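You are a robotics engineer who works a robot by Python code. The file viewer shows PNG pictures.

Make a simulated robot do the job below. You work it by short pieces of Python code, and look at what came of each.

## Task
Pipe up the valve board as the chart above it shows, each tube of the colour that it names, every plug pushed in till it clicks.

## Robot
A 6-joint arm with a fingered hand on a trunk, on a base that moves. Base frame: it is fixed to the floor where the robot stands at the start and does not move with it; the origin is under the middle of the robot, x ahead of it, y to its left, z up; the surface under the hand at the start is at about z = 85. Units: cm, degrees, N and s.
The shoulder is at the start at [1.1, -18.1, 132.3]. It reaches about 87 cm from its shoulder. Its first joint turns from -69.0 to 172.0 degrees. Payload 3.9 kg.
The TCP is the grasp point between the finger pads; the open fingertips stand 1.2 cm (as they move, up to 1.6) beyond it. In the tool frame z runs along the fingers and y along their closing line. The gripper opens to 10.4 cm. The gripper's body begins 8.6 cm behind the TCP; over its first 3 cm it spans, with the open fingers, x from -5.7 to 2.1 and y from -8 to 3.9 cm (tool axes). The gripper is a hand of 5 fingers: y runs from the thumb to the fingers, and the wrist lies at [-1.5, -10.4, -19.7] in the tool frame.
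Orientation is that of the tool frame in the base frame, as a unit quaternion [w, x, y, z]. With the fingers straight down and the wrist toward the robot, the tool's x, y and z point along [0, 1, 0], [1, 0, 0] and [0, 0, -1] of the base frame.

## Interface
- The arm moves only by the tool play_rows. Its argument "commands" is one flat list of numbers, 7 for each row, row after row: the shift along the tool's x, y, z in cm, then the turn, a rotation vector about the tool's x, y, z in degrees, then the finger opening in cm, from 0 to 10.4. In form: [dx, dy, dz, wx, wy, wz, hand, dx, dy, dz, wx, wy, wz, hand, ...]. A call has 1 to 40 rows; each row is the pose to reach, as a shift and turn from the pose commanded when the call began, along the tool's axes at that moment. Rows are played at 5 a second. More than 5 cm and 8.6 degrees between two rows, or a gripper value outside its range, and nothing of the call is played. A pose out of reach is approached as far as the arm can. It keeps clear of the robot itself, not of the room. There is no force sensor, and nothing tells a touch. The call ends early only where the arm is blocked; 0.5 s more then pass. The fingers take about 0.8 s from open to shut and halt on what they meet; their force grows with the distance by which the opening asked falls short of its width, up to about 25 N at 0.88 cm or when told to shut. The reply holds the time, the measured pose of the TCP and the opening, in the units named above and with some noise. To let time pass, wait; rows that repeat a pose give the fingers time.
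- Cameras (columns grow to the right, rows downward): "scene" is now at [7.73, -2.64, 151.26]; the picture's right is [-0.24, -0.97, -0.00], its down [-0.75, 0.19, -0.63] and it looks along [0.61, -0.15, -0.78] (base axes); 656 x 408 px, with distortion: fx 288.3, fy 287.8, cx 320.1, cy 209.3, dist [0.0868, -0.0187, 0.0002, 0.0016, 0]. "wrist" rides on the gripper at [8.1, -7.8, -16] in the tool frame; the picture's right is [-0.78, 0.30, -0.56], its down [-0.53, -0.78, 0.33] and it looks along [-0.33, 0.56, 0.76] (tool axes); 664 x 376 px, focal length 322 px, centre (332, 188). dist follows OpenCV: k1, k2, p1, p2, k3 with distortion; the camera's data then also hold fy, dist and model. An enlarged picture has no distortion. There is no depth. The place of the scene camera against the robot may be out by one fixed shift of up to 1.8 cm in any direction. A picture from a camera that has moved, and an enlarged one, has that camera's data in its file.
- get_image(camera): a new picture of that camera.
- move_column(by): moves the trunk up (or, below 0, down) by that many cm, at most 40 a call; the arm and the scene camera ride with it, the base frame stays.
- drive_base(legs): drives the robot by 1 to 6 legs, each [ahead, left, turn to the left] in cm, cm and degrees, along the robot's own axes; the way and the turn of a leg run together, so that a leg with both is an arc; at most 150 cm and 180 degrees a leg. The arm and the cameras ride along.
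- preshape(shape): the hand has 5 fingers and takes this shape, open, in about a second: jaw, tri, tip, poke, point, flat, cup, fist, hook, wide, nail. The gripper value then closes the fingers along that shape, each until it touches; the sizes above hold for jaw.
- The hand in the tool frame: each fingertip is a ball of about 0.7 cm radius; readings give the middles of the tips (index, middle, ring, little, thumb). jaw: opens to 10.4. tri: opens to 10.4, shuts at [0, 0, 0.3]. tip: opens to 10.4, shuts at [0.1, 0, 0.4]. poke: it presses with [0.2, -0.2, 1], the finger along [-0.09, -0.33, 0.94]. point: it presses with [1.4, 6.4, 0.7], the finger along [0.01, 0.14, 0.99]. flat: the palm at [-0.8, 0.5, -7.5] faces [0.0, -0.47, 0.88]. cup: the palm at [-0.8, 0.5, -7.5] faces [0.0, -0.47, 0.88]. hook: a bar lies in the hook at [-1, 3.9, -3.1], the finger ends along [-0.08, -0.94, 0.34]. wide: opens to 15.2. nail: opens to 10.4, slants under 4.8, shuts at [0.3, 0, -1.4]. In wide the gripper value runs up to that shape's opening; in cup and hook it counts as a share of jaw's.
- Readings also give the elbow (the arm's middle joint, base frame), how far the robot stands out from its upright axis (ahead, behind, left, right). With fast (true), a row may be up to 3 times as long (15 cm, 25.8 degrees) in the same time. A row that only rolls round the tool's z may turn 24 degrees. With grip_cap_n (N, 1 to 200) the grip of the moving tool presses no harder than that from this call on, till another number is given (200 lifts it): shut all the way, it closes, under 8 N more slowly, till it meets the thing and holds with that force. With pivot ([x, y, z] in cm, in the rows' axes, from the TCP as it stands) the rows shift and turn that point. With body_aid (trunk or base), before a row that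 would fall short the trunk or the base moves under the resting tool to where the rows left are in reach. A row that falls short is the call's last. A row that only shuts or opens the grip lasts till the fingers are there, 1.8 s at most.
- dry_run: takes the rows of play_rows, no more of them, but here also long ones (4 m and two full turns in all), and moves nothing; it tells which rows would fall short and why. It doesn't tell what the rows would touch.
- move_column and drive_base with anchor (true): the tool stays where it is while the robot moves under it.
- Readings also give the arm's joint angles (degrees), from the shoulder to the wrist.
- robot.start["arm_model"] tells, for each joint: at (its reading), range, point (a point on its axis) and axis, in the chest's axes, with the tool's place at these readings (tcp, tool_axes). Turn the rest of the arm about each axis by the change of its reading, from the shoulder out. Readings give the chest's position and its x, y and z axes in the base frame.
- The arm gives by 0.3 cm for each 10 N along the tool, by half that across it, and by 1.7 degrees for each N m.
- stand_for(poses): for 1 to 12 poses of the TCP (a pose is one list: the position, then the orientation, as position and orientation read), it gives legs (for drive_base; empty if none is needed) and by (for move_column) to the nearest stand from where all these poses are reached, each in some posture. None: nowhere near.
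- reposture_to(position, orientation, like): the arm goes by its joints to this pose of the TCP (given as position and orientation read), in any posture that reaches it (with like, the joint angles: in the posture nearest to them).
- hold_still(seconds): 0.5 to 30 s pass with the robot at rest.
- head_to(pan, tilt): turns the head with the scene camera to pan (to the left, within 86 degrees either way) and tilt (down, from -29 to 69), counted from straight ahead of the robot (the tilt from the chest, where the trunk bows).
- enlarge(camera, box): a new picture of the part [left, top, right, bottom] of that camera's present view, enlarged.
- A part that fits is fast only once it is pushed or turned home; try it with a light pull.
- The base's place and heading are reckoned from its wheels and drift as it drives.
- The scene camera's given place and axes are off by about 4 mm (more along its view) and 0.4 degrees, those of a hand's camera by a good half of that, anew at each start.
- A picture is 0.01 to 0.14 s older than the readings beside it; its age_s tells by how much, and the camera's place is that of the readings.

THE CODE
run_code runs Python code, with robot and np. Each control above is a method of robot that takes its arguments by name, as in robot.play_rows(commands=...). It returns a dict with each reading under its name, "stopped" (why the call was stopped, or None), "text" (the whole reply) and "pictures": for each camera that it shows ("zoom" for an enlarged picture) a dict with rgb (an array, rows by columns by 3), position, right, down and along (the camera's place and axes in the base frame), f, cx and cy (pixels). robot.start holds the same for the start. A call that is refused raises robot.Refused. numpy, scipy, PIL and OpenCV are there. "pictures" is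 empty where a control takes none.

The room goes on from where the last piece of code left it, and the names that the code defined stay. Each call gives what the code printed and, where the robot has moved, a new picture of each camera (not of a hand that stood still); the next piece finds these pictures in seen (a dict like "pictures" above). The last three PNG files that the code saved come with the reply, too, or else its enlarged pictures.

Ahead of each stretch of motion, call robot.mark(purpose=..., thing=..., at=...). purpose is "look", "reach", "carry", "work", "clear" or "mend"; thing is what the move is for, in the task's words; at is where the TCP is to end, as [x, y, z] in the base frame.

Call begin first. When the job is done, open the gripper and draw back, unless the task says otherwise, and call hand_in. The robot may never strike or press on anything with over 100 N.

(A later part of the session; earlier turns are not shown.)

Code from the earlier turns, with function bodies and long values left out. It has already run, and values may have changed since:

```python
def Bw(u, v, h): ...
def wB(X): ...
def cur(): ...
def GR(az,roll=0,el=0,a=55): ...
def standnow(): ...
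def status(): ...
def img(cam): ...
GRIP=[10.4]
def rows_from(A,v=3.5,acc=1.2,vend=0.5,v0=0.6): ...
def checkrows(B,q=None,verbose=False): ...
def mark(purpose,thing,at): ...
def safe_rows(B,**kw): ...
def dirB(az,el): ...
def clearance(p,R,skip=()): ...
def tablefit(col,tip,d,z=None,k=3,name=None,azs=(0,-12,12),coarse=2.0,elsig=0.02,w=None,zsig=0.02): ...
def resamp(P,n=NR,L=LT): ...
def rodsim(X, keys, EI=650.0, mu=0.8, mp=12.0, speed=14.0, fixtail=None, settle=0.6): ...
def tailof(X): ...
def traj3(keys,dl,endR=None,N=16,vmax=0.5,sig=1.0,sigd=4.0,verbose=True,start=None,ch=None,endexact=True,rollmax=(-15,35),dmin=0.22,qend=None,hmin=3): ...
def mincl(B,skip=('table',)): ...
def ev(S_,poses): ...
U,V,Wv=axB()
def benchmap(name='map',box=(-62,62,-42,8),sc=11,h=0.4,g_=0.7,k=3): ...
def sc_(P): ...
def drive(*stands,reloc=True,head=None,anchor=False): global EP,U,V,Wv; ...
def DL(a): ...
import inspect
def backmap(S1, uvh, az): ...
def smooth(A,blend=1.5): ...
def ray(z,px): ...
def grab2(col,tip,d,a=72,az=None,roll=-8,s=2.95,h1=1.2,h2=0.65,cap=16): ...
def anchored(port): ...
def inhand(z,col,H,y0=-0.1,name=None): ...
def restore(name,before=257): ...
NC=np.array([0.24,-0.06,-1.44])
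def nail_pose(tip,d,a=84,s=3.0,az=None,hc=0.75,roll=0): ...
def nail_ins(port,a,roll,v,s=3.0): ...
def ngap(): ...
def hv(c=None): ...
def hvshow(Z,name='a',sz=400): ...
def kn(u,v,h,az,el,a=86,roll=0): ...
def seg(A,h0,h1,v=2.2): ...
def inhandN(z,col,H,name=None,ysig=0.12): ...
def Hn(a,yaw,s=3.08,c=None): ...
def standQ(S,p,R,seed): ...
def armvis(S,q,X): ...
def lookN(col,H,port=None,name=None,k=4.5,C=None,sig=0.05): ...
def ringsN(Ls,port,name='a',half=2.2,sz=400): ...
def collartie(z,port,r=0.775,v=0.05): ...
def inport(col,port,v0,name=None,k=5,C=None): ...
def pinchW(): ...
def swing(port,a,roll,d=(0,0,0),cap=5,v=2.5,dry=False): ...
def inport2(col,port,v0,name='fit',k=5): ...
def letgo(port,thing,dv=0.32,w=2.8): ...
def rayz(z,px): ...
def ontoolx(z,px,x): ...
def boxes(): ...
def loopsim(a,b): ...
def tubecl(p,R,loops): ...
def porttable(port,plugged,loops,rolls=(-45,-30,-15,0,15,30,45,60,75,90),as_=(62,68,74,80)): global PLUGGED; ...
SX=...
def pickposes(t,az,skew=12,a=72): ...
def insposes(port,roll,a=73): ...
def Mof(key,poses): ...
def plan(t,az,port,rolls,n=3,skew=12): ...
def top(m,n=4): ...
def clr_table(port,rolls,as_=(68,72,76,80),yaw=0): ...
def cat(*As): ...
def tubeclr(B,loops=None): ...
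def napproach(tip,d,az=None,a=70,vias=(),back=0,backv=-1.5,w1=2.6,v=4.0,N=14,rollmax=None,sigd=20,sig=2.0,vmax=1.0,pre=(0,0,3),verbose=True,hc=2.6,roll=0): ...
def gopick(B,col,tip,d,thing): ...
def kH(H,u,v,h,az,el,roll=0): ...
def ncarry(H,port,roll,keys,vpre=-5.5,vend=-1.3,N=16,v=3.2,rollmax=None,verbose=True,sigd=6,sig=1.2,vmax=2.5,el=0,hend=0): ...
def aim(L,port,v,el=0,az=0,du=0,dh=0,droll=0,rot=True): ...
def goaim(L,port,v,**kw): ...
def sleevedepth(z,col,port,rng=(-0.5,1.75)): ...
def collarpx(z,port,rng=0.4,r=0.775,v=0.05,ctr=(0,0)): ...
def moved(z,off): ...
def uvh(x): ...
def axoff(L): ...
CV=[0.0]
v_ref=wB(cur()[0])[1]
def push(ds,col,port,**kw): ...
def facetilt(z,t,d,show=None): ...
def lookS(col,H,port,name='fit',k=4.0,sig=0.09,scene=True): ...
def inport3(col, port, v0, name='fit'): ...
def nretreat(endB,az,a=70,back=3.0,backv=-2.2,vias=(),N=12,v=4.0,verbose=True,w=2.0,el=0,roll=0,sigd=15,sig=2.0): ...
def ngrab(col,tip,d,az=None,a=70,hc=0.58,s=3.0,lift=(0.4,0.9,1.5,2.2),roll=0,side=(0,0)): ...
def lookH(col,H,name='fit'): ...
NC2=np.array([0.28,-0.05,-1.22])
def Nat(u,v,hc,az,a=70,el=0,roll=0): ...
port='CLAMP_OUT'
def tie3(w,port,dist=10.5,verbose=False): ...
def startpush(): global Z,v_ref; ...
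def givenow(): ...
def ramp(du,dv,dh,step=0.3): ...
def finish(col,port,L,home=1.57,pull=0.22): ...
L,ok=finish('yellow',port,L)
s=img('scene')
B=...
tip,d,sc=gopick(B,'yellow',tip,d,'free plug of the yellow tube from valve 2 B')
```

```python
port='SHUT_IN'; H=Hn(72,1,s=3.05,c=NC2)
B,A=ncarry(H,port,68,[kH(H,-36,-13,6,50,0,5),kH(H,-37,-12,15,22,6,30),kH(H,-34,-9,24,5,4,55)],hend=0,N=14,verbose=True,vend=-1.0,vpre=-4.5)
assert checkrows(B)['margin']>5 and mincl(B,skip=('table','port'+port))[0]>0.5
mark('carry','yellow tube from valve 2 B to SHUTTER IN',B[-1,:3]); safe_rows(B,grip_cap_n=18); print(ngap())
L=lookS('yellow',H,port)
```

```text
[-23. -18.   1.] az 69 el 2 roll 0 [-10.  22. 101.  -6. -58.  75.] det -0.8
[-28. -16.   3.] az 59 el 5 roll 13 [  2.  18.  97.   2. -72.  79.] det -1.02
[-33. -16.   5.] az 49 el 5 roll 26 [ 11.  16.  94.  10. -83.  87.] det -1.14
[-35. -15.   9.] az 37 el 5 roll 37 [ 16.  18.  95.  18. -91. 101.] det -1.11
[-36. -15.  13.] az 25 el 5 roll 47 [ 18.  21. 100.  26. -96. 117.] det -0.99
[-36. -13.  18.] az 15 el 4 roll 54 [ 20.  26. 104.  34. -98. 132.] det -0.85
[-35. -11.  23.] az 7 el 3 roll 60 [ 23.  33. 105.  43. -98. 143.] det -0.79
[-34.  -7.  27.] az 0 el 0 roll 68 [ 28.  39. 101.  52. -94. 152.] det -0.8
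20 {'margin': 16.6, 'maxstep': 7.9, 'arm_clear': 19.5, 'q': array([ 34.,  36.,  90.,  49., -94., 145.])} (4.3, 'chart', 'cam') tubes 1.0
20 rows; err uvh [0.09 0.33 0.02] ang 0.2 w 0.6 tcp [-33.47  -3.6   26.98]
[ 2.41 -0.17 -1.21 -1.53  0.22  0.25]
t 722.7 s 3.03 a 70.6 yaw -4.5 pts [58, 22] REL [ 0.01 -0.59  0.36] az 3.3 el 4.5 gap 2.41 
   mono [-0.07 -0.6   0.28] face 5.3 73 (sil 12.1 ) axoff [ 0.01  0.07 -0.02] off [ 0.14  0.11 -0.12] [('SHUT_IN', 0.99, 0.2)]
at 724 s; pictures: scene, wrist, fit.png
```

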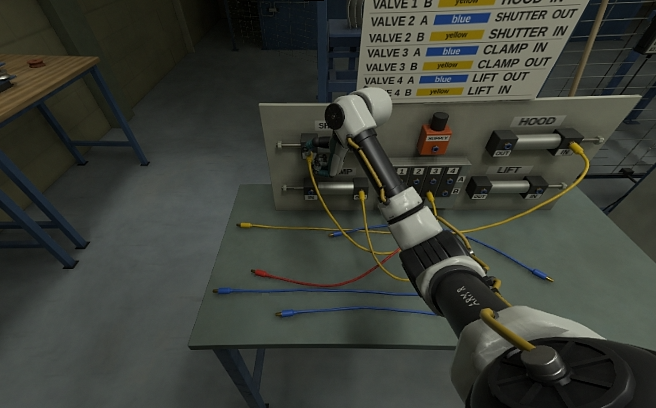

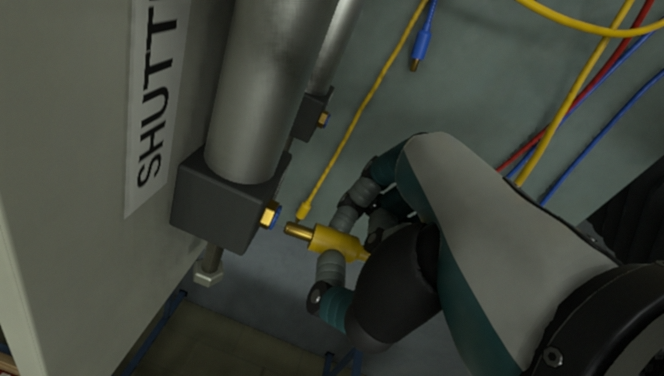

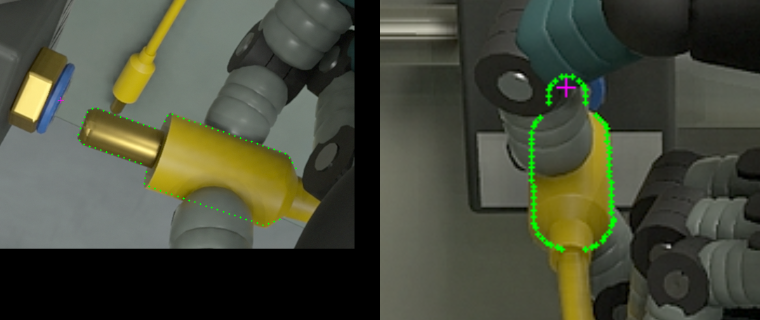

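```python
def enterN(col,port,L,depth=0.35,wm=0.35):
    r_=L['rel'].copy(); startpush(); du,dh=-r_[0],-r_[2]; dv=depth-r_[1]; d0=max(-0.28-r_[1],0.0)
    rows=[(du,d0*0.6,dh)]+([(du,d0,dh)] if np.hypot(du,dh)>0.15 else [])+[(du,d0+(dv-d0)*0.5,dh),(du,dv,dh)]
    v=push(rows,col,port); return (inport3(col,port,v),True) if v>0.12 else (L,False)
mark('work','yellow tube plug into SHUTTER IN',cur()[0]+2.2*V-[0,0,0.1])
L['rel']=np.array([-0.02,-0.59,0.33]); L,ok=enterN('yellow',port,L)
if ok: L,ok=finish('yellow',port,L)
```

```text
t 725.7 depth (0.17, 0.52) off [ 0.1   0.03 -0.09] 1 cmd 0.94 moved 0.94 pinch [ 0.13 -2.69 -0.18] [ 2.35 -0.14 -1.21 -1.47  0.22  0.37]
   depth 0.27 az 7.3 el 1.4 a 65.7 pts 55 face 0.2 53 pinch [-0.01 -2.65 -0.33]
t 727.7 depth (0.71, 0.55) off [ 0.1   0.08 -0.1 ] 1 cmd 1.76 moved 1.51 pinch [-0.13 -2.17 -0.31] [ 2.36 -0.14 -1.21 -1.58  0.22  0.18]
   depth 0.83 az 2.8 el 3.3 a 70.7 pts 46 face 5.4 73 pinch [-0.28 -2.16 -0.48]
t 728.6 depth (0.79, 0.84) off [ 0.13  0.1  -0.13] 1 cmd 1.81 moved 1.55 pinch [-0.22 -2.11 -0.25] [ 2.36 -0.14 -1.21 -1.58  0.22  0.18]
   depth 0.92 az 0.5 el 3.3 a 72.7 pts 46 face 7.0 73 pinch [-0.37 -2.1  -0.42]
t 729.4 depth (0.85, 0.89) off [ 0.05  0.05 -0.05] 1 cmd 1.85 moved 1.66 pinch [-0.17 -2.05 -0.11] [ 2.36 -0.14 -1.21 -1.58  0.22  0.18]
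   depth 0.97 az 0.7 el 1.8 a 72.0 pts 41 face 5.8 73 pinch [-0.33 -2.04 -0.28]
[(1.3, 'chart', 'cam'), (1.5, 'SHUT', 5)]
t 730.8 depth (1.51, 0.93) off [ 0.04  0.23 -0.05] 1 cmd 3.16 moved 2.27 pinch [-0.2  -1.26 -0.03] [ 2.36 -0.14 -1.21 -1.58  0.22  0.18]
advance 0.61 of 0.72 give 0.89
t 731.7 depth (1.54, 0.95) off [ 0.08  0.21 -0.09] 1 cmd 1.97 moved 2.06 pinch [-0.19 -1.4  -0.05] [ 2.29 -0.1  -1.21 -1.64  0.22  0.38]
pull give -0.09
at 732 s; pictures: scene, wrist, fit.png, a.png
```

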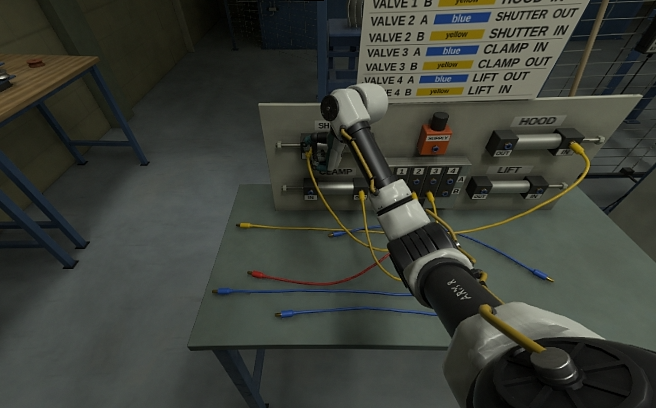

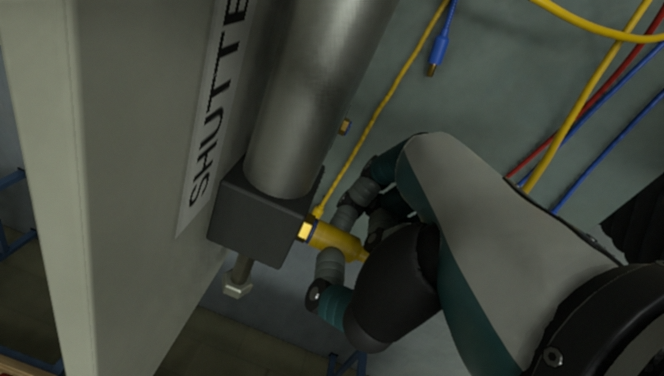

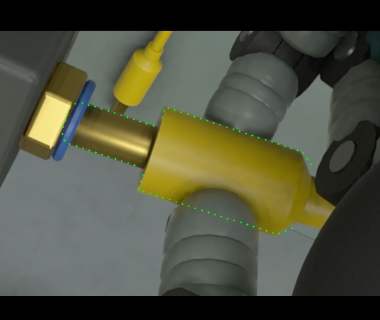

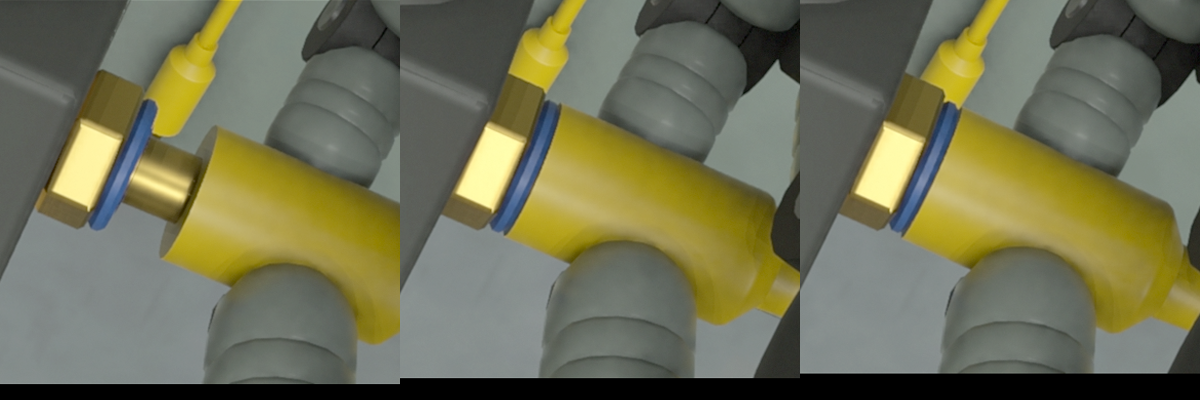

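```python
letgo(port,'yellow tube plug in SHUTTER IN',dv=0.1,w=2.5)
src=inspect.getsource(finish).replace("L=inport3(col,port,v,name=None)","L=inport3(col,port,v,name=None); v=max(v,L['rel'][1]) if L['good'][0]>30 else v"); exec(src)
s=img('scene'); tip,d,sc=tablefit('yellow',Bw(-56.7,-1.7,0.75),dirB(86,0),k=6,w=s,coarse=1.2); benchmap(box=(-62,30,-42,8))
def poseB(u,v,h,az,el,roll=0,a=70):
    R=GR(az,roll,el,a); return (wB(Bw(u,v,h)-R@NC),az,roll,el,a)
S_=np.vstack([standnow(),SX[(SX[:,3]>130)&(SX[:,0]<0)]])
Mp=ev(S_,pickposes(wB(tip),86,0,a=70)+[poseB(-60,-6,10,70,15)])[0]; print('here',Mp[:,0].round(0)); mp=Mp.min(0)
for ps in (poseB(-58,-12,35,50,35),poseB(-52,-22,65,40,60),poseB(-52,-22,65,40,40),poseB(-52,-22,65,20,60,30)):
    m=ev(S_,[ps])[0][0]; mm=np.minimum(m,mp); print(ps[1:4],'here',m[0].round(0),[(S_[i].round(0).astype(int).tolist(),int(mp[i]),int(m[i])) for i in np.argsort(-mm)[:4]])
```

```text
plug [-56.48  -1.95   0.76] az 87.5 el 0.3 score 0.7
here [-55. -53.  12.]
(50, 0, 35) here 2.0 [([-36, -72, 60, 135], 27, 22), ([-24, -72, 72, 135], 30, 21), ([-6, -60, 84, 135], 21, 22), ([-12, -66, 72, 135], 20, 23)]
(40, 0, 60) here -61.0 [([-18, -72, 72, 135], 21, 20), ([-12, -66, 84, 135], 30, 19), ([-24, -72, 72, 135], 30, 18), ([-18, -66, 84, 135], 35, 17)]
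(40, 0, 40) here -57.0 [([-24, -72, 60, 135], 16, 8), ([-12, -66, 72, 135], 20, 8), ([-18, -72, 72, 135], 21, 6), ([-6, -66, 84, 135], 9, 6)]
(20, 30, 60) here -59.0 [([-18, -72, 72, 135], 21, 16), ([-12, -66, 84, 135], 30, 14), ([-6, -60, 84, 135], 21, 14), ([-12, -60, 84, 135], 24, 13)]
at 733 s; pictures: scene, wrist, map.png
```

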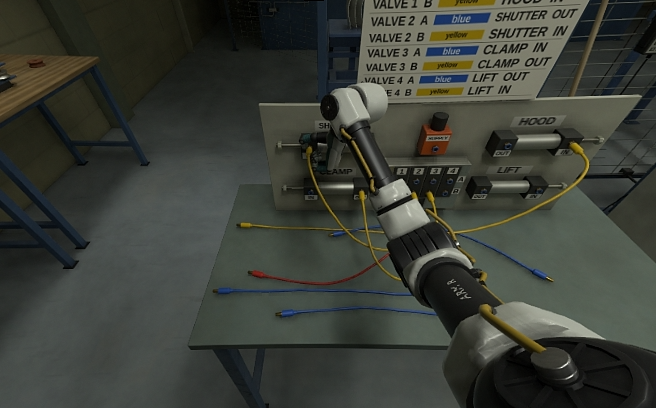

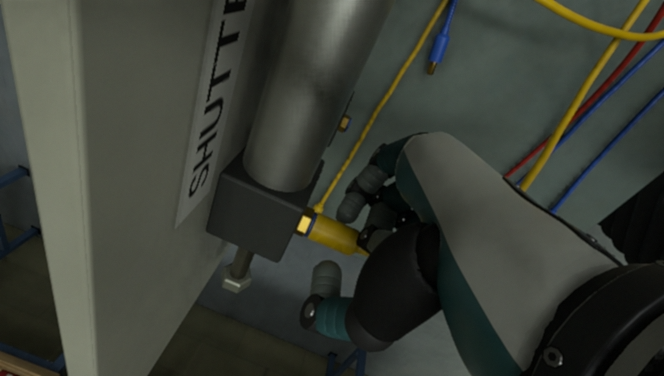

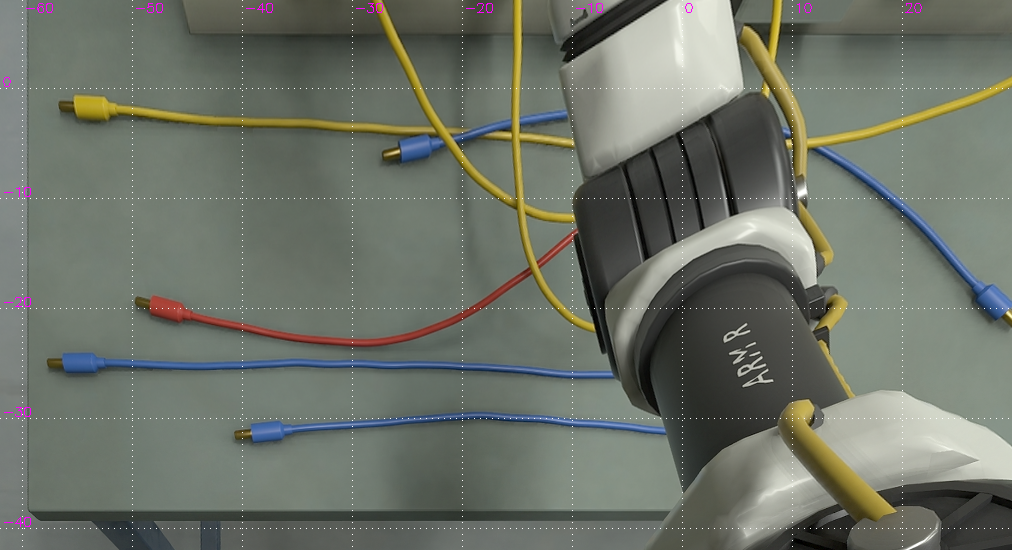

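```python
S_=np.array([[u,v,h,134.8] for u in (-33,-30,-27,-24,-21) for v in (-72,-75,-78) for h in (54,60,66,72,78)])
ps=pickposes(wB(tip),87,0,a=70)+[poseB(-60,-6,12,72,15),poseB(-59,-14,38,55,40),poseB(-50,-28,66,45,65)]
M,QQ=ev(S_,ps); m=M.min(0)
for i in np.argsort(-m)[:5]: print(S_[i],M[:,i].round(0),QQ[-1,i].round(0))
X0=resamp(np.array([(-56.5,-1.95),(-35,-3.3),(-12,-4.9),(8.7,-6)]))
out=rodsim(X0,[(-62,-6,12,72,15),(-61,-12,38,55,40),(-56,-20,56,50,58),(-50,-28,66,45,65)]); print([tailof(X) for X in out]); XH=out[-1]
for K in ([(22,-28,66,0,65),(24,-28,58,0,62),(36,-28,44,-15,48),(47,-24,28,-5,28),(42,-13,17,12,8),(32.4,-5.5,13,0,0),(32.4,0,12.5,0,0)],[(16,-26,66,0,65),(18,-26,58,0,62),(28,-27,44,-15,48),(40,-24,28,-5,28),(38,-13,17,8,8),(32.4,-5.5,13,0,0),(32.4,0,12.5,0,0)]):
    out=rodsim(XH+np.array([K[0][0]+50,K[0][1]+28,0]),K); print(tailof(out[-1]),out[-1][::4].round(0).astype(int).tolist())
```

```text
[-24.  -75.   72.  134.8] [29. 39. 34. 26. 19.] [ 60.  -4. 122. -67. -93.  85.]
[-21.  -75.   78.  134.8] [29. 39. 39. 24. 19.] [ 59.   4. 120. -66. -96.  88.]
[-21.  -72.   78.  134.8] [35. 43. 37. 21. 19.] [ 60.  -4. 121. -74. -92.  86.]
[-24.  -72.   78.  134.8] [36. 43. 41. 18. 18.] [ 61.  -2. 126. -73. -95.  80.]
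[-21.  -75.   72.  134.8] [17. 35. 31. 25. 17.] [ 59.  -6. 117. -69. -90.  90.]
[array([  2.7,  -5.6,   0.3, -91.5]), array([-12.6,  -6.5,   0.3, -78.8]), array([-26.5, -10.5,   0.3, -66.6]), array([-39.9, -19.8,   0.3, -40.2]), array([-42. , -22.5,   0.3, -36.2])]
[ 15.2 -26.7   0.3  26.3] [[32, 0, 12], [33, -8, 11], [34, -14, 6], [36, -20, 2], [36, -28, 0], [34, -36, 0], [27, -39, 0], [20, -35, 0], [16, -29, 0]]
[ 18.6 -19.9   0.3 -20.1] [[32, 0, 12], [32, -8, 11], [32, -14, 7], [32, -21, 2], [31, -29, 0], [27, -35, 0], [19, -36, 0], [16, -29, 0], [18, -22, 0]]
at 733 s; pictures: none, as the robot has not moved
```

```python
out=rodsim(XH,[(-50,-28,71,45,65)],settle=1.5); XH=out[-1]; print(tailof(XH))
for K in ([(50,-24,71,-10,65),(46,-24,62,10,62),(34,-23,50,25,50),(19,-19,32,25,30),(9,-12,18,10,8),(6.9,-5.5,13,0,0),(6.9,0,11.9,0,0)],[(52,-22,71,-20,65),(47,-22,62,-10,62),(33,-22,50,5,50),(17,-19,32,10,30),(8,-12,18,5,8),(6.9,-5.5,13,0,0),(6.9,0,11.9,0,0)]):
    out=rodsim(XH+np.array([K[0][0]+50,K[0][1]+28,0]),K); print(tailof(out[-1]),out[-1][::4].round(0).astype(int).tolist(),[round(X[:,1].min()) for X in out])
clr_table('LIFT_IN',(40,44,48,52,70,76),as_=(66,70,74)); clr_table('4B',(26,30,34,38),as_=(70,76))
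S_=np.array([[u,v,h,134.8] for u in (-20,-17,-14,-11,-8,-5,-2) for v in (-60.5,-64) for h in (0,6,12,18,24)])
ps=[poseB(50,-26,68,-15,65),poseB(33,-24,48,5,50),poseB(17,-21,31,10,30)]+insposes('4B',32,72)+pickposes((48,-26),-92,20,a=70)
M,QQ=ev(S_,ps); m=M.min(0)
for i in np.argsort(-m)[:5]: print(S_[i],M[:,i].round(0))
for roll in (45,72):
    mi=ev(S_,insposes('LIFT_IN',roll,70))[0].min(0); mm=np.minimum(mi,M[-2:].min(0)); print(roll,[(S_[i].tolist(),int(mi[i]),int(mm[i]),int(m[i])) for i in np.argsort(-mm)[:3]])
```

```text
[-47.8 -30.2   3.8   9.4]
[ 49.7 -27.2   0.3 -87.4] [[7, 0, 12], [7, -8, 11], [8, -14, 6], [11, -20, 2], [16, -26, 0], [24, -29, 0], [32, -28, 0], [40, -28, 0], [48, -27, 0]] [-27, -28, -29, -29, -29, -29, -29, -29]
[ 51.1 -25.1   0.3 -82.2] [[7, 0, 12], [7, -8, 11], [9, -14, 6], [12, -20, 2], [18, -25, 0], [25, -28, 0], [33, -28, 0], [41, -26, 0], [49, -25, 0]] [-25, -26, -28, -29, -29, -29, -28, -28]
LIFT_IN 66 [(40, 0.0, 'HOOD', 'cam'), (44, 0.5, 'HOODrod', 'cam'), (48, 0.0, 'HOODrod', 'cam'), (52, 0.0, 'HOODrod', 'cam'), (70, 0.8, 'HOODrod', 'cam'), (76, 1.5, 'HOODrod', 'cam')]
LIFT_IN 70 [(40, 0.0, 'HOOD', 'cam'), (44, 0.3, 'HOODrod', 'cam'), (48, 0.0, 'HOODrod', 'cam'), (52, 0.0, 'HOODrod', 'cam'), (70, 0.0, 'HOODrod', 'cam'), (76, 1.0, 'HOODrod', 'cam')]
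LIFT_IN 74 [(40, -0.6, 'portHOOD_IN', 9), (44, 0.0, 'HOODrod', 'cam'), (48, 0.0, 'HOODrod', 'cam'), (52, 0.0, 'HOODrod', 'cam'), (70, 0.0, 'HOODrod', 'cam'), (76, 0.9, 'HOODrod', 'cam')]
4B 70 [(26, 0.6, 'port3B', 1), (30, 0.9, 'port3B', 1), (34, 1.0, 'port3A', 1), (38, 1.0, 'port3A', 1)]
4B 76 [(26, 0.1, 'board', 'cam'), (30, 0.1, 'board', 'cam'), (34, 0.1, 'board', 'cam'), (38, 0.1, 'board', 'cam')]
[ -8.  -64.    0.  134.8] [-56. -53. -50.  11.  13.  15.   6.]
[ -5.  -64.    6.  134.8] [-56. -57. -51.  14.  16.   8. -50.]
[ -8.  -64.    6.  134.8] [-57. -57.  -6.  13.  19.  11.   3.]
[ -5.  -64.    0.  134.8] [-54. -54. -57.   8.  10.  11.   3.]
[-11.  -64.    0.  134.8] [-58. -58.  -4.  15.  17.  18.  11.]
45 [([-17.0, -60.5, 6.0, 134.8], 18, 11, -68), ([-14.0, -60.5, 0.0, 134.8], 20, 10, -63), ([-17.0, -60.5, 12.0, 134.8], 33, 9, -74)]
72 [([-8.0, -60.5, 6.0, 134.8], -14, -50, -58), ([-5.0, -60.5, 0.0, 134.8], 5, -50, -63), ([-8.0, -60.5, 12.0, 134.8], 29, -50, -68)]
at 733 s; pictures: none, as the robot has not moved
```

```python
S=np.array([[-14,-61,12,134.8]])
def oriscan(S,pos,azs=(-75,-60,-45,-30,-15,0),els=(35,50,65),rolls=(-30,0,30),n=4):
    o=[]
    for az in azs:
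        for el in els:
            for ro in rolls:
                M,QQ=ev(S,[poseB(*pos,az,el,ro)]); o.append((int(M[0,0]),az,el,ro,QQ[0,0].round(0).astype(int).tolist()))
    print(pos,sorted(o,key=lambda x:-x[0])[:n])
for pos in ((48,-26,68),(40,-26,68),(33,-24,48),(17,-21,31)): oriscan(S,pos,els=(35,50,65) if pos[2]>40 else (10,25,40))
```

```text
(48, -26, 68) [(6, -60, 35, -30, [66, 54, 71, -71, -109, 89]), (6, -60, 50, -30, [57, 58, 76, -67, -109, 104]), (5, -75, 50, -30, [68, 53, 58, -84, -110, 111]), (5, -75, 65, -30, [61, 55, 60, -83, -109, 125])]
(40, -26, 68) [(3, -60, 65, -30, [51, 53, 87, -78, -111, 110]), (2, -60, 50, -30, [59, 50, 85, -79, -112, 94]), (1, -75, 65, -30, [58, 50, 73, -92, -113, 113]), (1, -60, 35, -30, [66, 47, 81, -81, -113, 80])]
(33, -24, 48) [(-55, -45, 65, -30, [15, 44, 107, -71, -115, 130]), (-55, -30, 65, -30, [3, 53, 121, -55, -115, 139]), (-56, -45, 50, -30, [20, 43, 109, -68, -115, 113]), (-57, -75, 65, 0, [23, 41, 105, -69, -115, 135])]
(17, -21, 31) [(7, -30, 40, -30, [9, 0, 105, -91, -107, 123]), (7, -15, 10, -30, [10, 0, 117, -79, -106, 84]), (7, -15, 40, 0, [-5, 4, 136, -56, -93, 116]), (7, 0, 10, -30, [3, 0, 127, -71, -95, 78])]
at 733 s; pictures: none, as the robot has not moved
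```

```python
for pos in ((48,-26,68),(33,-24,50),(17,-20,32),(10,-15,20)): oriscan(S,pos,azs=(-75,-55,-35,-15,0),els=(70,80,89) if pos[2]>60 else ((55,70,85) if pos[2]>40 else (20,40,60)),rolls=(-30,-10,10))
```

```text
(48, -26, 68) [(6, -75, 70, -30, [59, 56, 60, -83, -109, 130]), (6, -75, 80, -30, [56, 58, 60, -84, -109, 140]), (6, -75, 89, -30, [54, 59, 58, -86, -108, 150]), (4, -75, 70, -10, [49, 62, 80, -61, -110, 129])]
(33, -24, 50) [(-53, -75, 85, 10, [9, 49, 111, -67, -115, 155]), (-53, -55, 85, -10, [8, 50, 111, -67, -115, 154]), (-53, -35, 85, -30, [7, 51, 111, -67, -115, 154]), (-54, -35, 70, -30, [9, 51, 115, -62, -115, 137])]
(17, -20, 32) [(12, 0, 60, -10, [-19, 12, 132, -64, -71, 145]), (11, 0, 60, -30, [-10, 4, 120, -85, -78, 146]), (9, -15, 60, -10, [-9, 2, 124, -77, -78, 143]), (8, -35, 40, 10, [6, 1, 130, -61, -103, 122])]
(10, -15, 20) [(9, 0, 60, 10, [-21, 5, 114, -67, -44, 163]), (7, 0, 20, 10, [-1, 1, 125, -34, -92, 104]), (6, 0, 40, 10, [-13, -1, 124, -43, -64, 123]), (3, 0, 60, -10, [-13, -3, 104, -87, -58, 167])]
at 733 s; pictures: none, as the robot has not moved
```

```python
S_=np.array([[u,v,h,134.8] for u in range(-30,19,6) for v in (-70,-76,-82,-88) for h in range(-24,37,12)])
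def bestori(S_,pos,oris):
    M=ev(S_,[poseB(*pos,*o) for o in oris])[0]; return M.max(0),M.argmax(0)
O1=[(az,el,ro) for az in (-60,-35) for el in (45,65) for ro in (-25,0)]; O2=[(az,el,ro) for az in (-40,-15) for el in (35,55) for ro in (-20,5)]; O3=[(az,el,ro) for az in (-20,0) for el in (15,35) for ro in (-10,15)]
r1=bestori(S_,(48,-27,68),O1); r2=bestori(S_,(33,-25,49),O2); r3=bestori(S_,(17,-21,31),O3); m4=ev(S_,insposes('4B',33,72))[0].min(0); m=np.minimum.reduce([r1[0],r2[0],r3[0],m4])
for i in np.argsort(-m)[:8]: print(S_[i],int(r1[0][i]),O1[r1[1][i]],int(r2[0][i]),O2[r2[1][i]],int(r3[0][i]),O3[r3[1][i]],int(m4[i]))
```

```text
[ -6.  -70.   12.  134.8] 14 (-35, 65, -25) 11 (-15, 55, -20) 9 (0, 35, 15) 20
[  0.  -70.   12.  134.8] 15 (-35, 65, -25) 15 (-15, 55, -20) 3 (-20, 15, -10) 17
[  0.  -76.   24.  134.8] 6 (-60, 65, -25) 2 (-15, 55, -20) 16 (0, 35, 15) 12
[-12.  -70.   12.  134.8] 15 (-60, 65, -25) 2 (-40, 55, -20) 13 (-20, 35, 15) 18
[  6.  -70.   24.  134.8] 0 (-60, 65, -25) 10 (-15, 55, -20) 3 (0, 15, -10) 17
[ 12.  -70.   24.  134.8] 8 (-35, 65, -25) 10 (-40, 55, 5) 0 (0, 15, 15) 17
[-18.  -70.   12.  134.8] 21 (-60, 65, -25) 0 (-40, 55, -20) 19 (0, 35, -10) 22
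[-24.  -70.   12.  134.8] 25 (-60, 65, -25) 0 (-40, 55, -20) 11 (-20, 35, -10) 25
at 733 s; pictures: none, as the robot has not moved
```

```python
S1=(-24,-75,72); e,az=backmap(S1,(-47,-22,18),72); print(e,az)
B=nretreat(e,az,vias=[kn(-25,-10,30,8,0,a=70)],w=2.6)
assert checkrows(B)['margin']>5 and mincl(B[3:])[0]>1
mark('clear','yellow tube plug in SHUTTER IN',B[-1,:3]); safe_rows(B)
mark('reach','left plug of the last yellow tube',nail_pose(tip,d)[0]); drive(S1,head=(-55,44)); status()
s=img('scene'); tip,d,sc=tablefit('yellow',tip,d,k=6,w=s,coarse=1.2)
B=napproach(tip,d,a=70,w1=GRIP[0],hc=2.8,verbose=True,N=10)
```

```text
[-17.17 -18.64  18.  ] 35.898990205974144
[-31.  -5.  28.] az 2 el 0 roll 68 [ 31.  41.  94.  55. -94. 148.] det -0.84
[-29.  -8.  28.] az 6 el 6 roll 55 [ 25.  44. 106.  49. -99. 146.] det -0.63
[-26. -11.  28.] az 12 el 11 roll 42 [  19.   47.  115.   41. -102.  142.] det -0.43
[-24. -13.  27.] az 20 el 13 roll 29 [  11.   47.  122.   31. -103.  135.] det -0.32
[-22. -15.  24.] az 27 el 12 roll 18 [   4.   45.  124.   19. -103.  125.] det -0.3
[-19. -16.  21.] az 33 el 8 roll 8 [  -0.   39.  124.    6. -103.  113.] det -0.34
[-17. -19.  18.] az 36 el 0 roll 0 [  -3.   32.  123.   -7. -105.  100.] det -0.42
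14 {'margin': 10.3, 'maxstep': 8.2, 'arm_clear': 25.3, 'q': array([  -3.,   32.,  123.,   -7., -105.,  100.])} (4.8, 'portSHUT_IN', 0) tubes [0.6, 1.4, 3.1, 5.0, 6.7, 8.2, 9.4, 10.4, 11.3, 12.3, 12.5, 12.3, 12.4, 12.5]
14 rows; err uvh [0.13 0.07 0.11] ang 0.41 w 2.51 tcp [-17.04 -18.56  18.11]
shift [-0.07 -0.38] -0.29 n 10 res 0.02
stand [-24.08 -75.17  71.89 134.91]
t 740.6 tcp B [-47.09 -21.8   18.05] q [  -2.3   31.4  123.3   -8.2 -105.4   99.3] w 2.51 stand [-24.08 -75.17  71.89 134.91]
plug [-56.82  -2.09   0.75] az 87.8 el 0.0 score 0.0
[-47. -22.  18.] az 72 el 0 roll 0 [  -3.   32.  123.   -7. -104.  100.] det -0.43
[-49. -18.  15.] az 75 el -2 roll -2 [ -0.  33. 112.  -6. -96.  96.] det -0.61
[-50. -14.  13.] az 78 el -4 roll -3 [  3.  34. 101.  -5. -86.  92.] det -0.8
[-51. -10.  10.] az 82 el -5 roll -3 [  8.  34.  88.  -3. -76.  86.] det -0.95
[-53.  -6.   7.] az 86 el -3 roll -1 [ 14.  34.  74.   0. -64.  81.] det -0.99
[-54.  -2.   4.] az 88 el 0 roll 0 [ 21.  34.  58.   4. -50.  75.] det -0.82
11 {'margin': 12.4, 'maxstep': 10.5, 'arm_clear': 19.4, 'q': array([ 23.,  32.,  50.,   2., -44.,  75.])} (3.1, 'CLAMProd', 18) tubes 9.0
at 741 s; pictures: scene, wrist, 2241_zoom.png, 2242_zoom.png, 2244_zoom.png
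```

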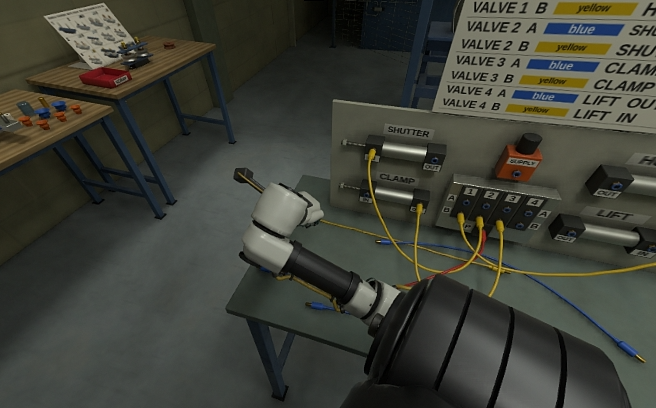

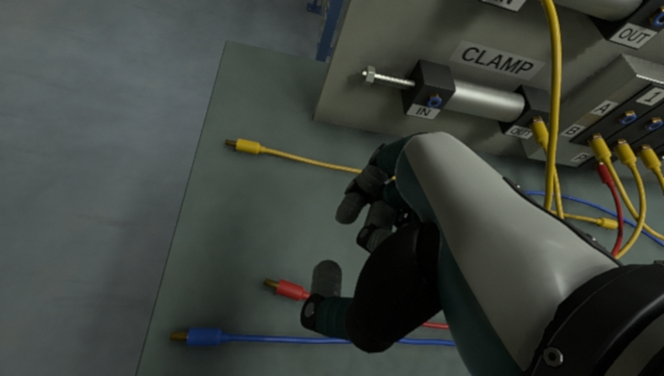

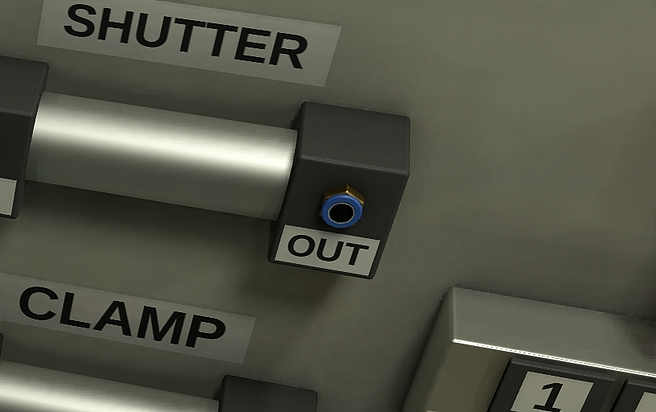

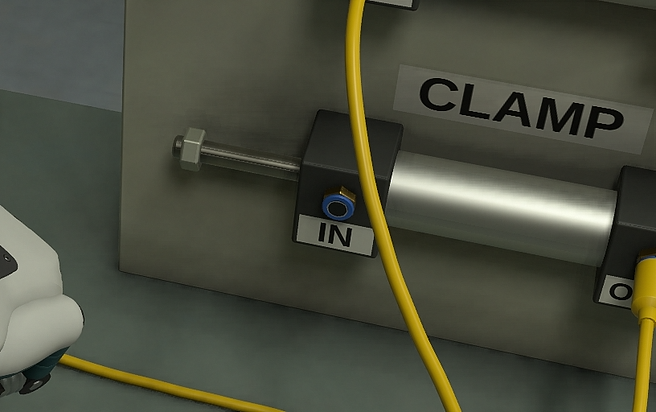

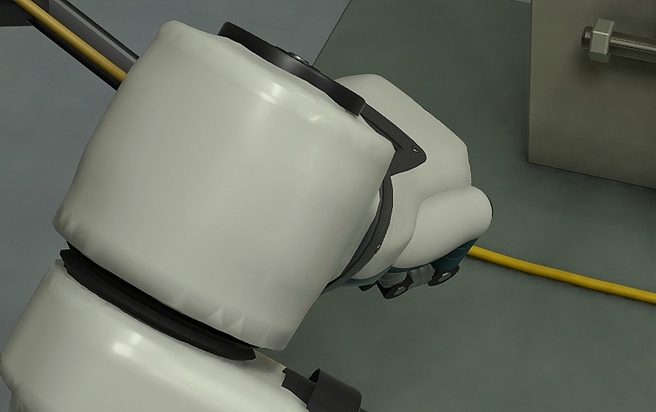

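```python
tip,d,sc=gopick(B,'yellow',tip,d,'left plug of the last yellow tube'); assert sc>0.6
Z=ngrab('yellow',tip,d,a=70); H=lookH('yellow',Hn(70,0,s=3.0,c=NC2))
def kP(u,v,h,az,el,roll=0,a=70):
    R=GR(az,roll,el,a); return (Bw(u,v,h)-R@NC,R@DL(a))
Re=GR(45,0,65,70)
A=traj3([kP(-60,-5,9,76,12),kP(-60,-11,30,60,35),kP(-56,-19,52,50,55),kP(-50,-28,68,45,65)],DL(70),endR=Re,N=16,sigd=8,sig=1.5,rollmax=(-25,25),vmax=3,hmin=2)
B=rows_from(smooth(A),v=3.2,v0=0.7,acc=0.8,vend=0.5); B[:,7]=0; print(len(B),checkrows(B),mincl(B),min(tubeclr(B)))
```

```text
11 rows; err uvh [ 0.13 -0.14  0.07] ang 0.17 w 2.51 tcp [-53.96  -2.27   1.43]
plug [-56.59  -1.96   0.74] az 86.7 el -0.8 score 0.77
746.3 [ 2.67 -0.05 -1.3  -1.51  0.3   0.26] 1.05 hc 0.6
747.0 [ 2.63 -0.09 -1.22 -1.49  0.36  0.36] 1.04 hc 0.58
748.2 [ 2.6  -0.11 -1.32 -1.49  0.34  0.36] 0.99 hc 2.68
t 748.2 s 3.07 a 65.3 yaw 2.5 pts 50 face -2.7 42 gap 2.6
[-54.  -2.   1.] az 88 el 0 roll 0 [ 22.  32.  51.   2. -45.  76.] det -0.72
[-60.  -5.   8.] az 79 el 9 roll -1 [ 22.  29.  65.  -8. -55.  93.] det -0.98
[-61.  -7.  16.] az 71 el 18 roll -5 [ 21.  26.  78. -19. -66. 106.] det -1.1
[-61.  -9.  26.] az 64 el 29 roll -7 [ 22.  24.  90. -30. -75. 113.] det -1.07
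[-60. -12.  35.] az 59 el 38 roll -8 [ 25.  20.  99. -40. -83. 114.] det -0.99
[-59. -15.  43.] az 55 el 47 roll -7 [ 31.  16. 107. -49. -88. 111.] det -0.9
[-57. -19.  52.] az 51 el 54 roll -5 [ 40.  10. 112. -56. -91. 104.] det -0.82
[-54. -23.  60.] az 47 el 60 roll -2 [ 51.   4. 117. -63. -93.  94.] det -0.74
[-51. -27.  68.] az 45 el 65 roll 0 [ 64.  -4. 120. -68. -94.  83.] det -0.67
27 {'margin': 18.9, 'maxstep': 5.6, 'arm_clear': 19.8, 'q': array([ 64.,  -4., 120., -68., -94.,  83.])} (4.5, 'CLAMProd', 18) 9.7
at 749 s; pictures: scene, wrist, a.png, fit.png
```

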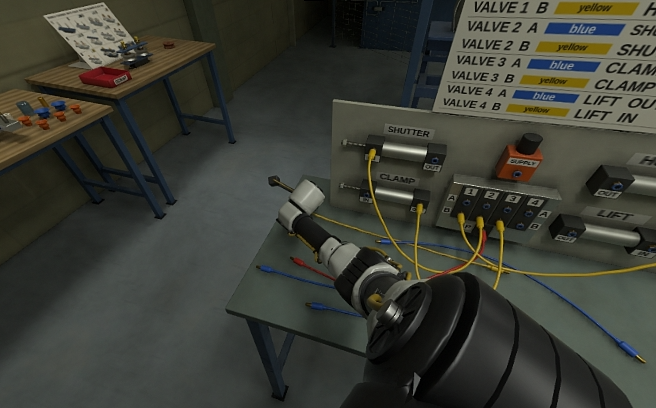

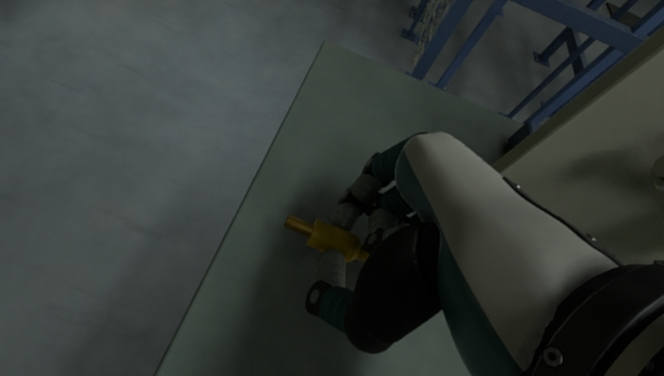

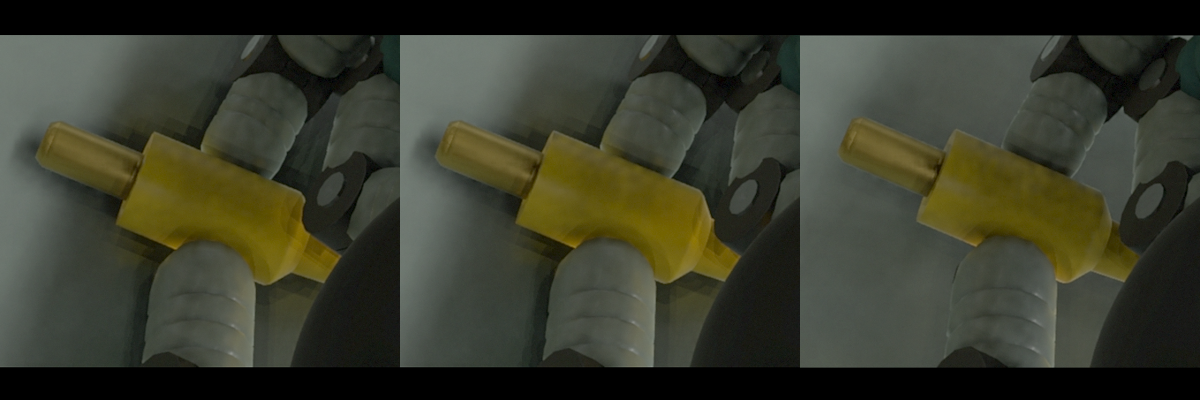

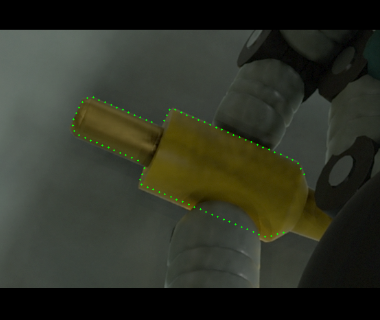

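```python
import inspect
print(status())
print(np.array(B).shape)
```

```text
t 748.2 tcp B [-53.76  -2.16   1.24] q [ 21.1  32.5  53.3   2.  -46.   76.1] w 0.99 stand [-24.08 -75.17  71.89 134.86]
None
(27, 8)
at 749 s; pictures: none, as the robot has not moved
```

```python
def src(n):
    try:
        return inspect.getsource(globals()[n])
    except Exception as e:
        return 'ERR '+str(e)
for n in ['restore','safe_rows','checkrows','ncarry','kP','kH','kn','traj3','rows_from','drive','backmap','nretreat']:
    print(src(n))
```

```text
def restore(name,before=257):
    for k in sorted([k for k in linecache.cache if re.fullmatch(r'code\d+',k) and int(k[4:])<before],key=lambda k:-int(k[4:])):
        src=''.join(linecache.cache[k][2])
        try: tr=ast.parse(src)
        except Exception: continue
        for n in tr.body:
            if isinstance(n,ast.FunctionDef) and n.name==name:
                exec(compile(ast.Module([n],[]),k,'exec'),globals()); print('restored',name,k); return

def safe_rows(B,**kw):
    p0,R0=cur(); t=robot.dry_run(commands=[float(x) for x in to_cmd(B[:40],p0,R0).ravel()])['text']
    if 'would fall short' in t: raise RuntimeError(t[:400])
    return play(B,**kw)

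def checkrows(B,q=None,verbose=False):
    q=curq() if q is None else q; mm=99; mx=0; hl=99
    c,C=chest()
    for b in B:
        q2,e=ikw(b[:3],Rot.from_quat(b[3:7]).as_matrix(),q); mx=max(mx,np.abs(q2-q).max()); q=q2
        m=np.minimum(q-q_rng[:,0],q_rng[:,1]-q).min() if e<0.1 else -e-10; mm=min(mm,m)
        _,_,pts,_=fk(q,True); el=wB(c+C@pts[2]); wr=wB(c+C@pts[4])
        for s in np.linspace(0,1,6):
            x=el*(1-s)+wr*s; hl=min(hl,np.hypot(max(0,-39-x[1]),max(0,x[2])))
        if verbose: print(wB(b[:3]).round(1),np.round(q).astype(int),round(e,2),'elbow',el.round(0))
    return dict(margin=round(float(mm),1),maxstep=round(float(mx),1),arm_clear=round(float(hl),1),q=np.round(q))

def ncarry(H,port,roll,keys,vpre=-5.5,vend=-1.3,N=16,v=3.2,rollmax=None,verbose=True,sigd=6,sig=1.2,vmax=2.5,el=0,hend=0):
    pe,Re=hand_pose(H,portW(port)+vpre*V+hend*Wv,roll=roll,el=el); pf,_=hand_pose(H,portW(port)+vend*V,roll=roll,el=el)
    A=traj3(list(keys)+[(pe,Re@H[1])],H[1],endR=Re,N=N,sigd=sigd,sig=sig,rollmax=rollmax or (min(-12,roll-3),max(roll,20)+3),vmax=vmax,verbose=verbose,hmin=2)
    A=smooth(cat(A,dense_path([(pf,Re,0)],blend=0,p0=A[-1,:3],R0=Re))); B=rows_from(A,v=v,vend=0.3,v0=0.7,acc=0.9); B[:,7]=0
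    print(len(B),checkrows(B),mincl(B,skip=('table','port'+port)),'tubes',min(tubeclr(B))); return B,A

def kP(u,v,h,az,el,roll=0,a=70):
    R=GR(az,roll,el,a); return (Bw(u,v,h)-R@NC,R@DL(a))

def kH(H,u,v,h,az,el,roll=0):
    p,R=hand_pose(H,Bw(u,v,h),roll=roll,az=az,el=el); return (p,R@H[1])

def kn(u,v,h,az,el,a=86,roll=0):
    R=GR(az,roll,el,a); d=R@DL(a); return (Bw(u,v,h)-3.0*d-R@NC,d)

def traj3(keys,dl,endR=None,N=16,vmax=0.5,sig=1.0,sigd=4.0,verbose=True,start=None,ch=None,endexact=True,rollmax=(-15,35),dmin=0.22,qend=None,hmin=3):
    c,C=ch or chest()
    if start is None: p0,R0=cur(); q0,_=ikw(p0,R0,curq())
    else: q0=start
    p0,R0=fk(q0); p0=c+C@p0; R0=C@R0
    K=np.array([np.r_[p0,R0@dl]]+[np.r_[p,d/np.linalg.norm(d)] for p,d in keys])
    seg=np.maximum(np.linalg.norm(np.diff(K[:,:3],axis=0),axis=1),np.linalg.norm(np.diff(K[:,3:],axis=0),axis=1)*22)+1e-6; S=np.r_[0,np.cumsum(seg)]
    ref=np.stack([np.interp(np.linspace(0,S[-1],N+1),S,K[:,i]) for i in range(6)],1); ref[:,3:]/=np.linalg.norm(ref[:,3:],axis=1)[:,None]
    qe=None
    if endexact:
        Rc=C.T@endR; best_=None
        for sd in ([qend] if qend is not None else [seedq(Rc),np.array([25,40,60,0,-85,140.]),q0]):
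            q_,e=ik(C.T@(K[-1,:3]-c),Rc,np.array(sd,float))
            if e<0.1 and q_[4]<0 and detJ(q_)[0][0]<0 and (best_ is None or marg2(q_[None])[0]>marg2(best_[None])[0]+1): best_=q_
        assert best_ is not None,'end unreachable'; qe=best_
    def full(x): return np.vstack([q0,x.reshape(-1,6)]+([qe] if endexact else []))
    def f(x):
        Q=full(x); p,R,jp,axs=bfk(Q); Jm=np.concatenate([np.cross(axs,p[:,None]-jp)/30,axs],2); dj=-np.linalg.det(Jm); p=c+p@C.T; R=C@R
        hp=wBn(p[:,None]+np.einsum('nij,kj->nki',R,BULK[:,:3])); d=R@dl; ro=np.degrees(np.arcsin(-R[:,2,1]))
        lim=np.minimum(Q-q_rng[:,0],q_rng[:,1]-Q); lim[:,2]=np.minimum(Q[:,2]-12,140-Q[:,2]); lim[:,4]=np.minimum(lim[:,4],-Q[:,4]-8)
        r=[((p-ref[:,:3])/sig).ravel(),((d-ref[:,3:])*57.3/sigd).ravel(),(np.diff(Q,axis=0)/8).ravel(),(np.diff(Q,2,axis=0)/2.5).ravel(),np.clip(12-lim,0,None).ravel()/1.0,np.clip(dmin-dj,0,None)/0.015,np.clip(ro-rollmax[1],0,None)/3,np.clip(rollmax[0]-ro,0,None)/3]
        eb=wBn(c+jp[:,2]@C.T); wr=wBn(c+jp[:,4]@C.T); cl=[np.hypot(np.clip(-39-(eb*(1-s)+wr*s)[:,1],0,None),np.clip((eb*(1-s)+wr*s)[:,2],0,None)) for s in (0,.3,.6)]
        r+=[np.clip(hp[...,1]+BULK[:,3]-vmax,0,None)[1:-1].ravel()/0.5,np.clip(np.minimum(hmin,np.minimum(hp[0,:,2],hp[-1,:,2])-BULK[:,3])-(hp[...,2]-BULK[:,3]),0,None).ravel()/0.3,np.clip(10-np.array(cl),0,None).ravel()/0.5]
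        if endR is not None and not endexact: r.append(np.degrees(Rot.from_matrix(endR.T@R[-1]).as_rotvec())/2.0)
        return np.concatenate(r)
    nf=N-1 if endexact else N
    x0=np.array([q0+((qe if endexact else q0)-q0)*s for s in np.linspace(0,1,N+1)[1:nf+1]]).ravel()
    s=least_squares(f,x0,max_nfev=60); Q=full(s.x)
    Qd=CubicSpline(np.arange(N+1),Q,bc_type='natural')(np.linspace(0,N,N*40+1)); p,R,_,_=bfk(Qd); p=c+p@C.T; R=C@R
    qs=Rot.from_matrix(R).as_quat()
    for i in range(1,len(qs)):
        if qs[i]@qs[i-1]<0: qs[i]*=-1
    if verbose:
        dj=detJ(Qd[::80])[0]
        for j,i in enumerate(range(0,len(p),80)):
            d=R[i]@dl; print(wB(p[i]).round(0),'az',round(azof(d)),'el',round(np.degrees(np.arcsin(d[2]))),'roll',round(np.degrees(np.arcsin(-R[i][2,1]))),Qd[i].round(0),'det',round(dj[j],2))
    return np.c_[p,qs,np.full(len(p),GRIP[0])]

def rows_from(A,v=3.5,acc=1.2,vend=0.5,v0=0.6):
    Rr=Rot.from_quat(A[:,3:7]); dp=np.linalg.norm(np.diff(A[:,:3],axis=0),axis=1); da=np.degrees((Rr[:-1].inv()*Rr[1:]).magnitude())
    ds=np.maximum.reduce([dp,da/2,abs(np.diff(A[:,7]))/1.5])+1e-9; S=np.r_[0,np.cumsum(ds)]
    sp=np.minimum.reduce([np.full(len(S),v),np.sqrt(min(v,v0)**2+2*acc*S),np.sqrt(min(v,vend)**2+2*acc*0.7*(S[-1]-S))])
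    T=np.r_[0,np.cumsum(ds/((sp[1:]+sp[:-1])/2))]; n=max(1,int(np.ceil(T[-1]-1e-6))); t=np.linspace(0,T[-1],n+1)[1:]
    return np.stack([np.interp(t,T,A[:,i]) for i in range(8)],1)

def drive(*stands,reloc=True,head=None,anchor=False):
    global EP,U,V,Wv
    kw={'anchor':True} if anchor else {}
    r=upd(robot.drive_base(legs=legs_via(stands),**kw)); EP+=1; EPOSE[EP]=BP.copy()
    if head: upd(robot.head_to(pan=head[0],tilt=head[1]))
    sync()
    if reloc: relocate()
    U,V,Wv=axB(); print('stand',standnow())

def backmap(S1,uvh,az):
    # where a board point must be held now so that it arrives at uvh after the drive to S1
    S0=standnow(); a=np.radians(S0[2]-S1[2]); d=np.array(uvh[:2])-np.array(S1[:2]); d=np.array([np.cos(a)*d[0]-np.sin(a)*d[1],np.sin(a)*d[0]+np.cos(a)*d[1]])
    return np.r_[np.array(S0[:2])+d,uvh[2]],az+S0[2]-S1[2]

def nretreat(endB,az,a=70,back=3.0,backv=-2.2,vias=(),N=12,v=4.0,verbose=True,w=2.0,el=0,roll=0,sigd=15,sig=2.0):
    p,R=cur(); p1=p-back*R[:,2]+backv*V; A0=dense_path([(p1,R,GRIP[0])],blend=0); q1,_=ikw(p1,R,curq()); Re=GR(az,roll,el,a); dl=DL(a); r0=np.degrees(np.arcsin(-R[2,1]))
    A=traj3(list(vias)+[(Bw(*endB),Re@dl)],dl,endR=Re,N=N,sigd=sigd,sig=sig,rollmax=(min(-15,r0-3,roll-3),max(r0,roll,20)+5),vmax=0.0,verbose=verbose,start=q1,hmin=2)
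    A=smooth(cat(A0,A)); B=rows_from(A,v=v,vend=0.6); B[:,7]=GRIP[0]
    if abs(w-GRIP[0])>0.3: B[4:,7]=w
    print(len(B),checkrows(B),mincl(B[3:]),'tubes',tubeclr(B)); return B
at 749 s; pictures: none, as the robot has not moved
```

```python
from PIL import Image
s=img('scene'); w_=img('wrist')
Image.fromarray(s['rgb']).resize((1312,816),Image.LANCZOS).save('a.png'); Image.fromarray(w_['rgb']).save('b.png')
print(checkrows(B),mincl(B))
for b in B[::3]: print(wB(b[:3]).round(1))
```

```text
{'margin': 18.9, 'maxstep': 5.6, 'arm_clear': 19.8, 'q': array([ 64.,  -4., 120., -68., -94.,  83.])} (4.5, 'CLAMProd', 18)
[-54.5  -2.5   1.9]
[-59.2  -4.9   7.4]
[-61.1  -6.9  16.4]
[-61.1  -9.4  25.5]
[-60.1 -12.2  34.5]
[-58.5 -15.2  43.3]
[-56.6 -18.6  51.9]
[-54.  -22.6  60.1]
[-51.7 -26.   66. ]
at 749 s; pictures: a.png, b.png
```

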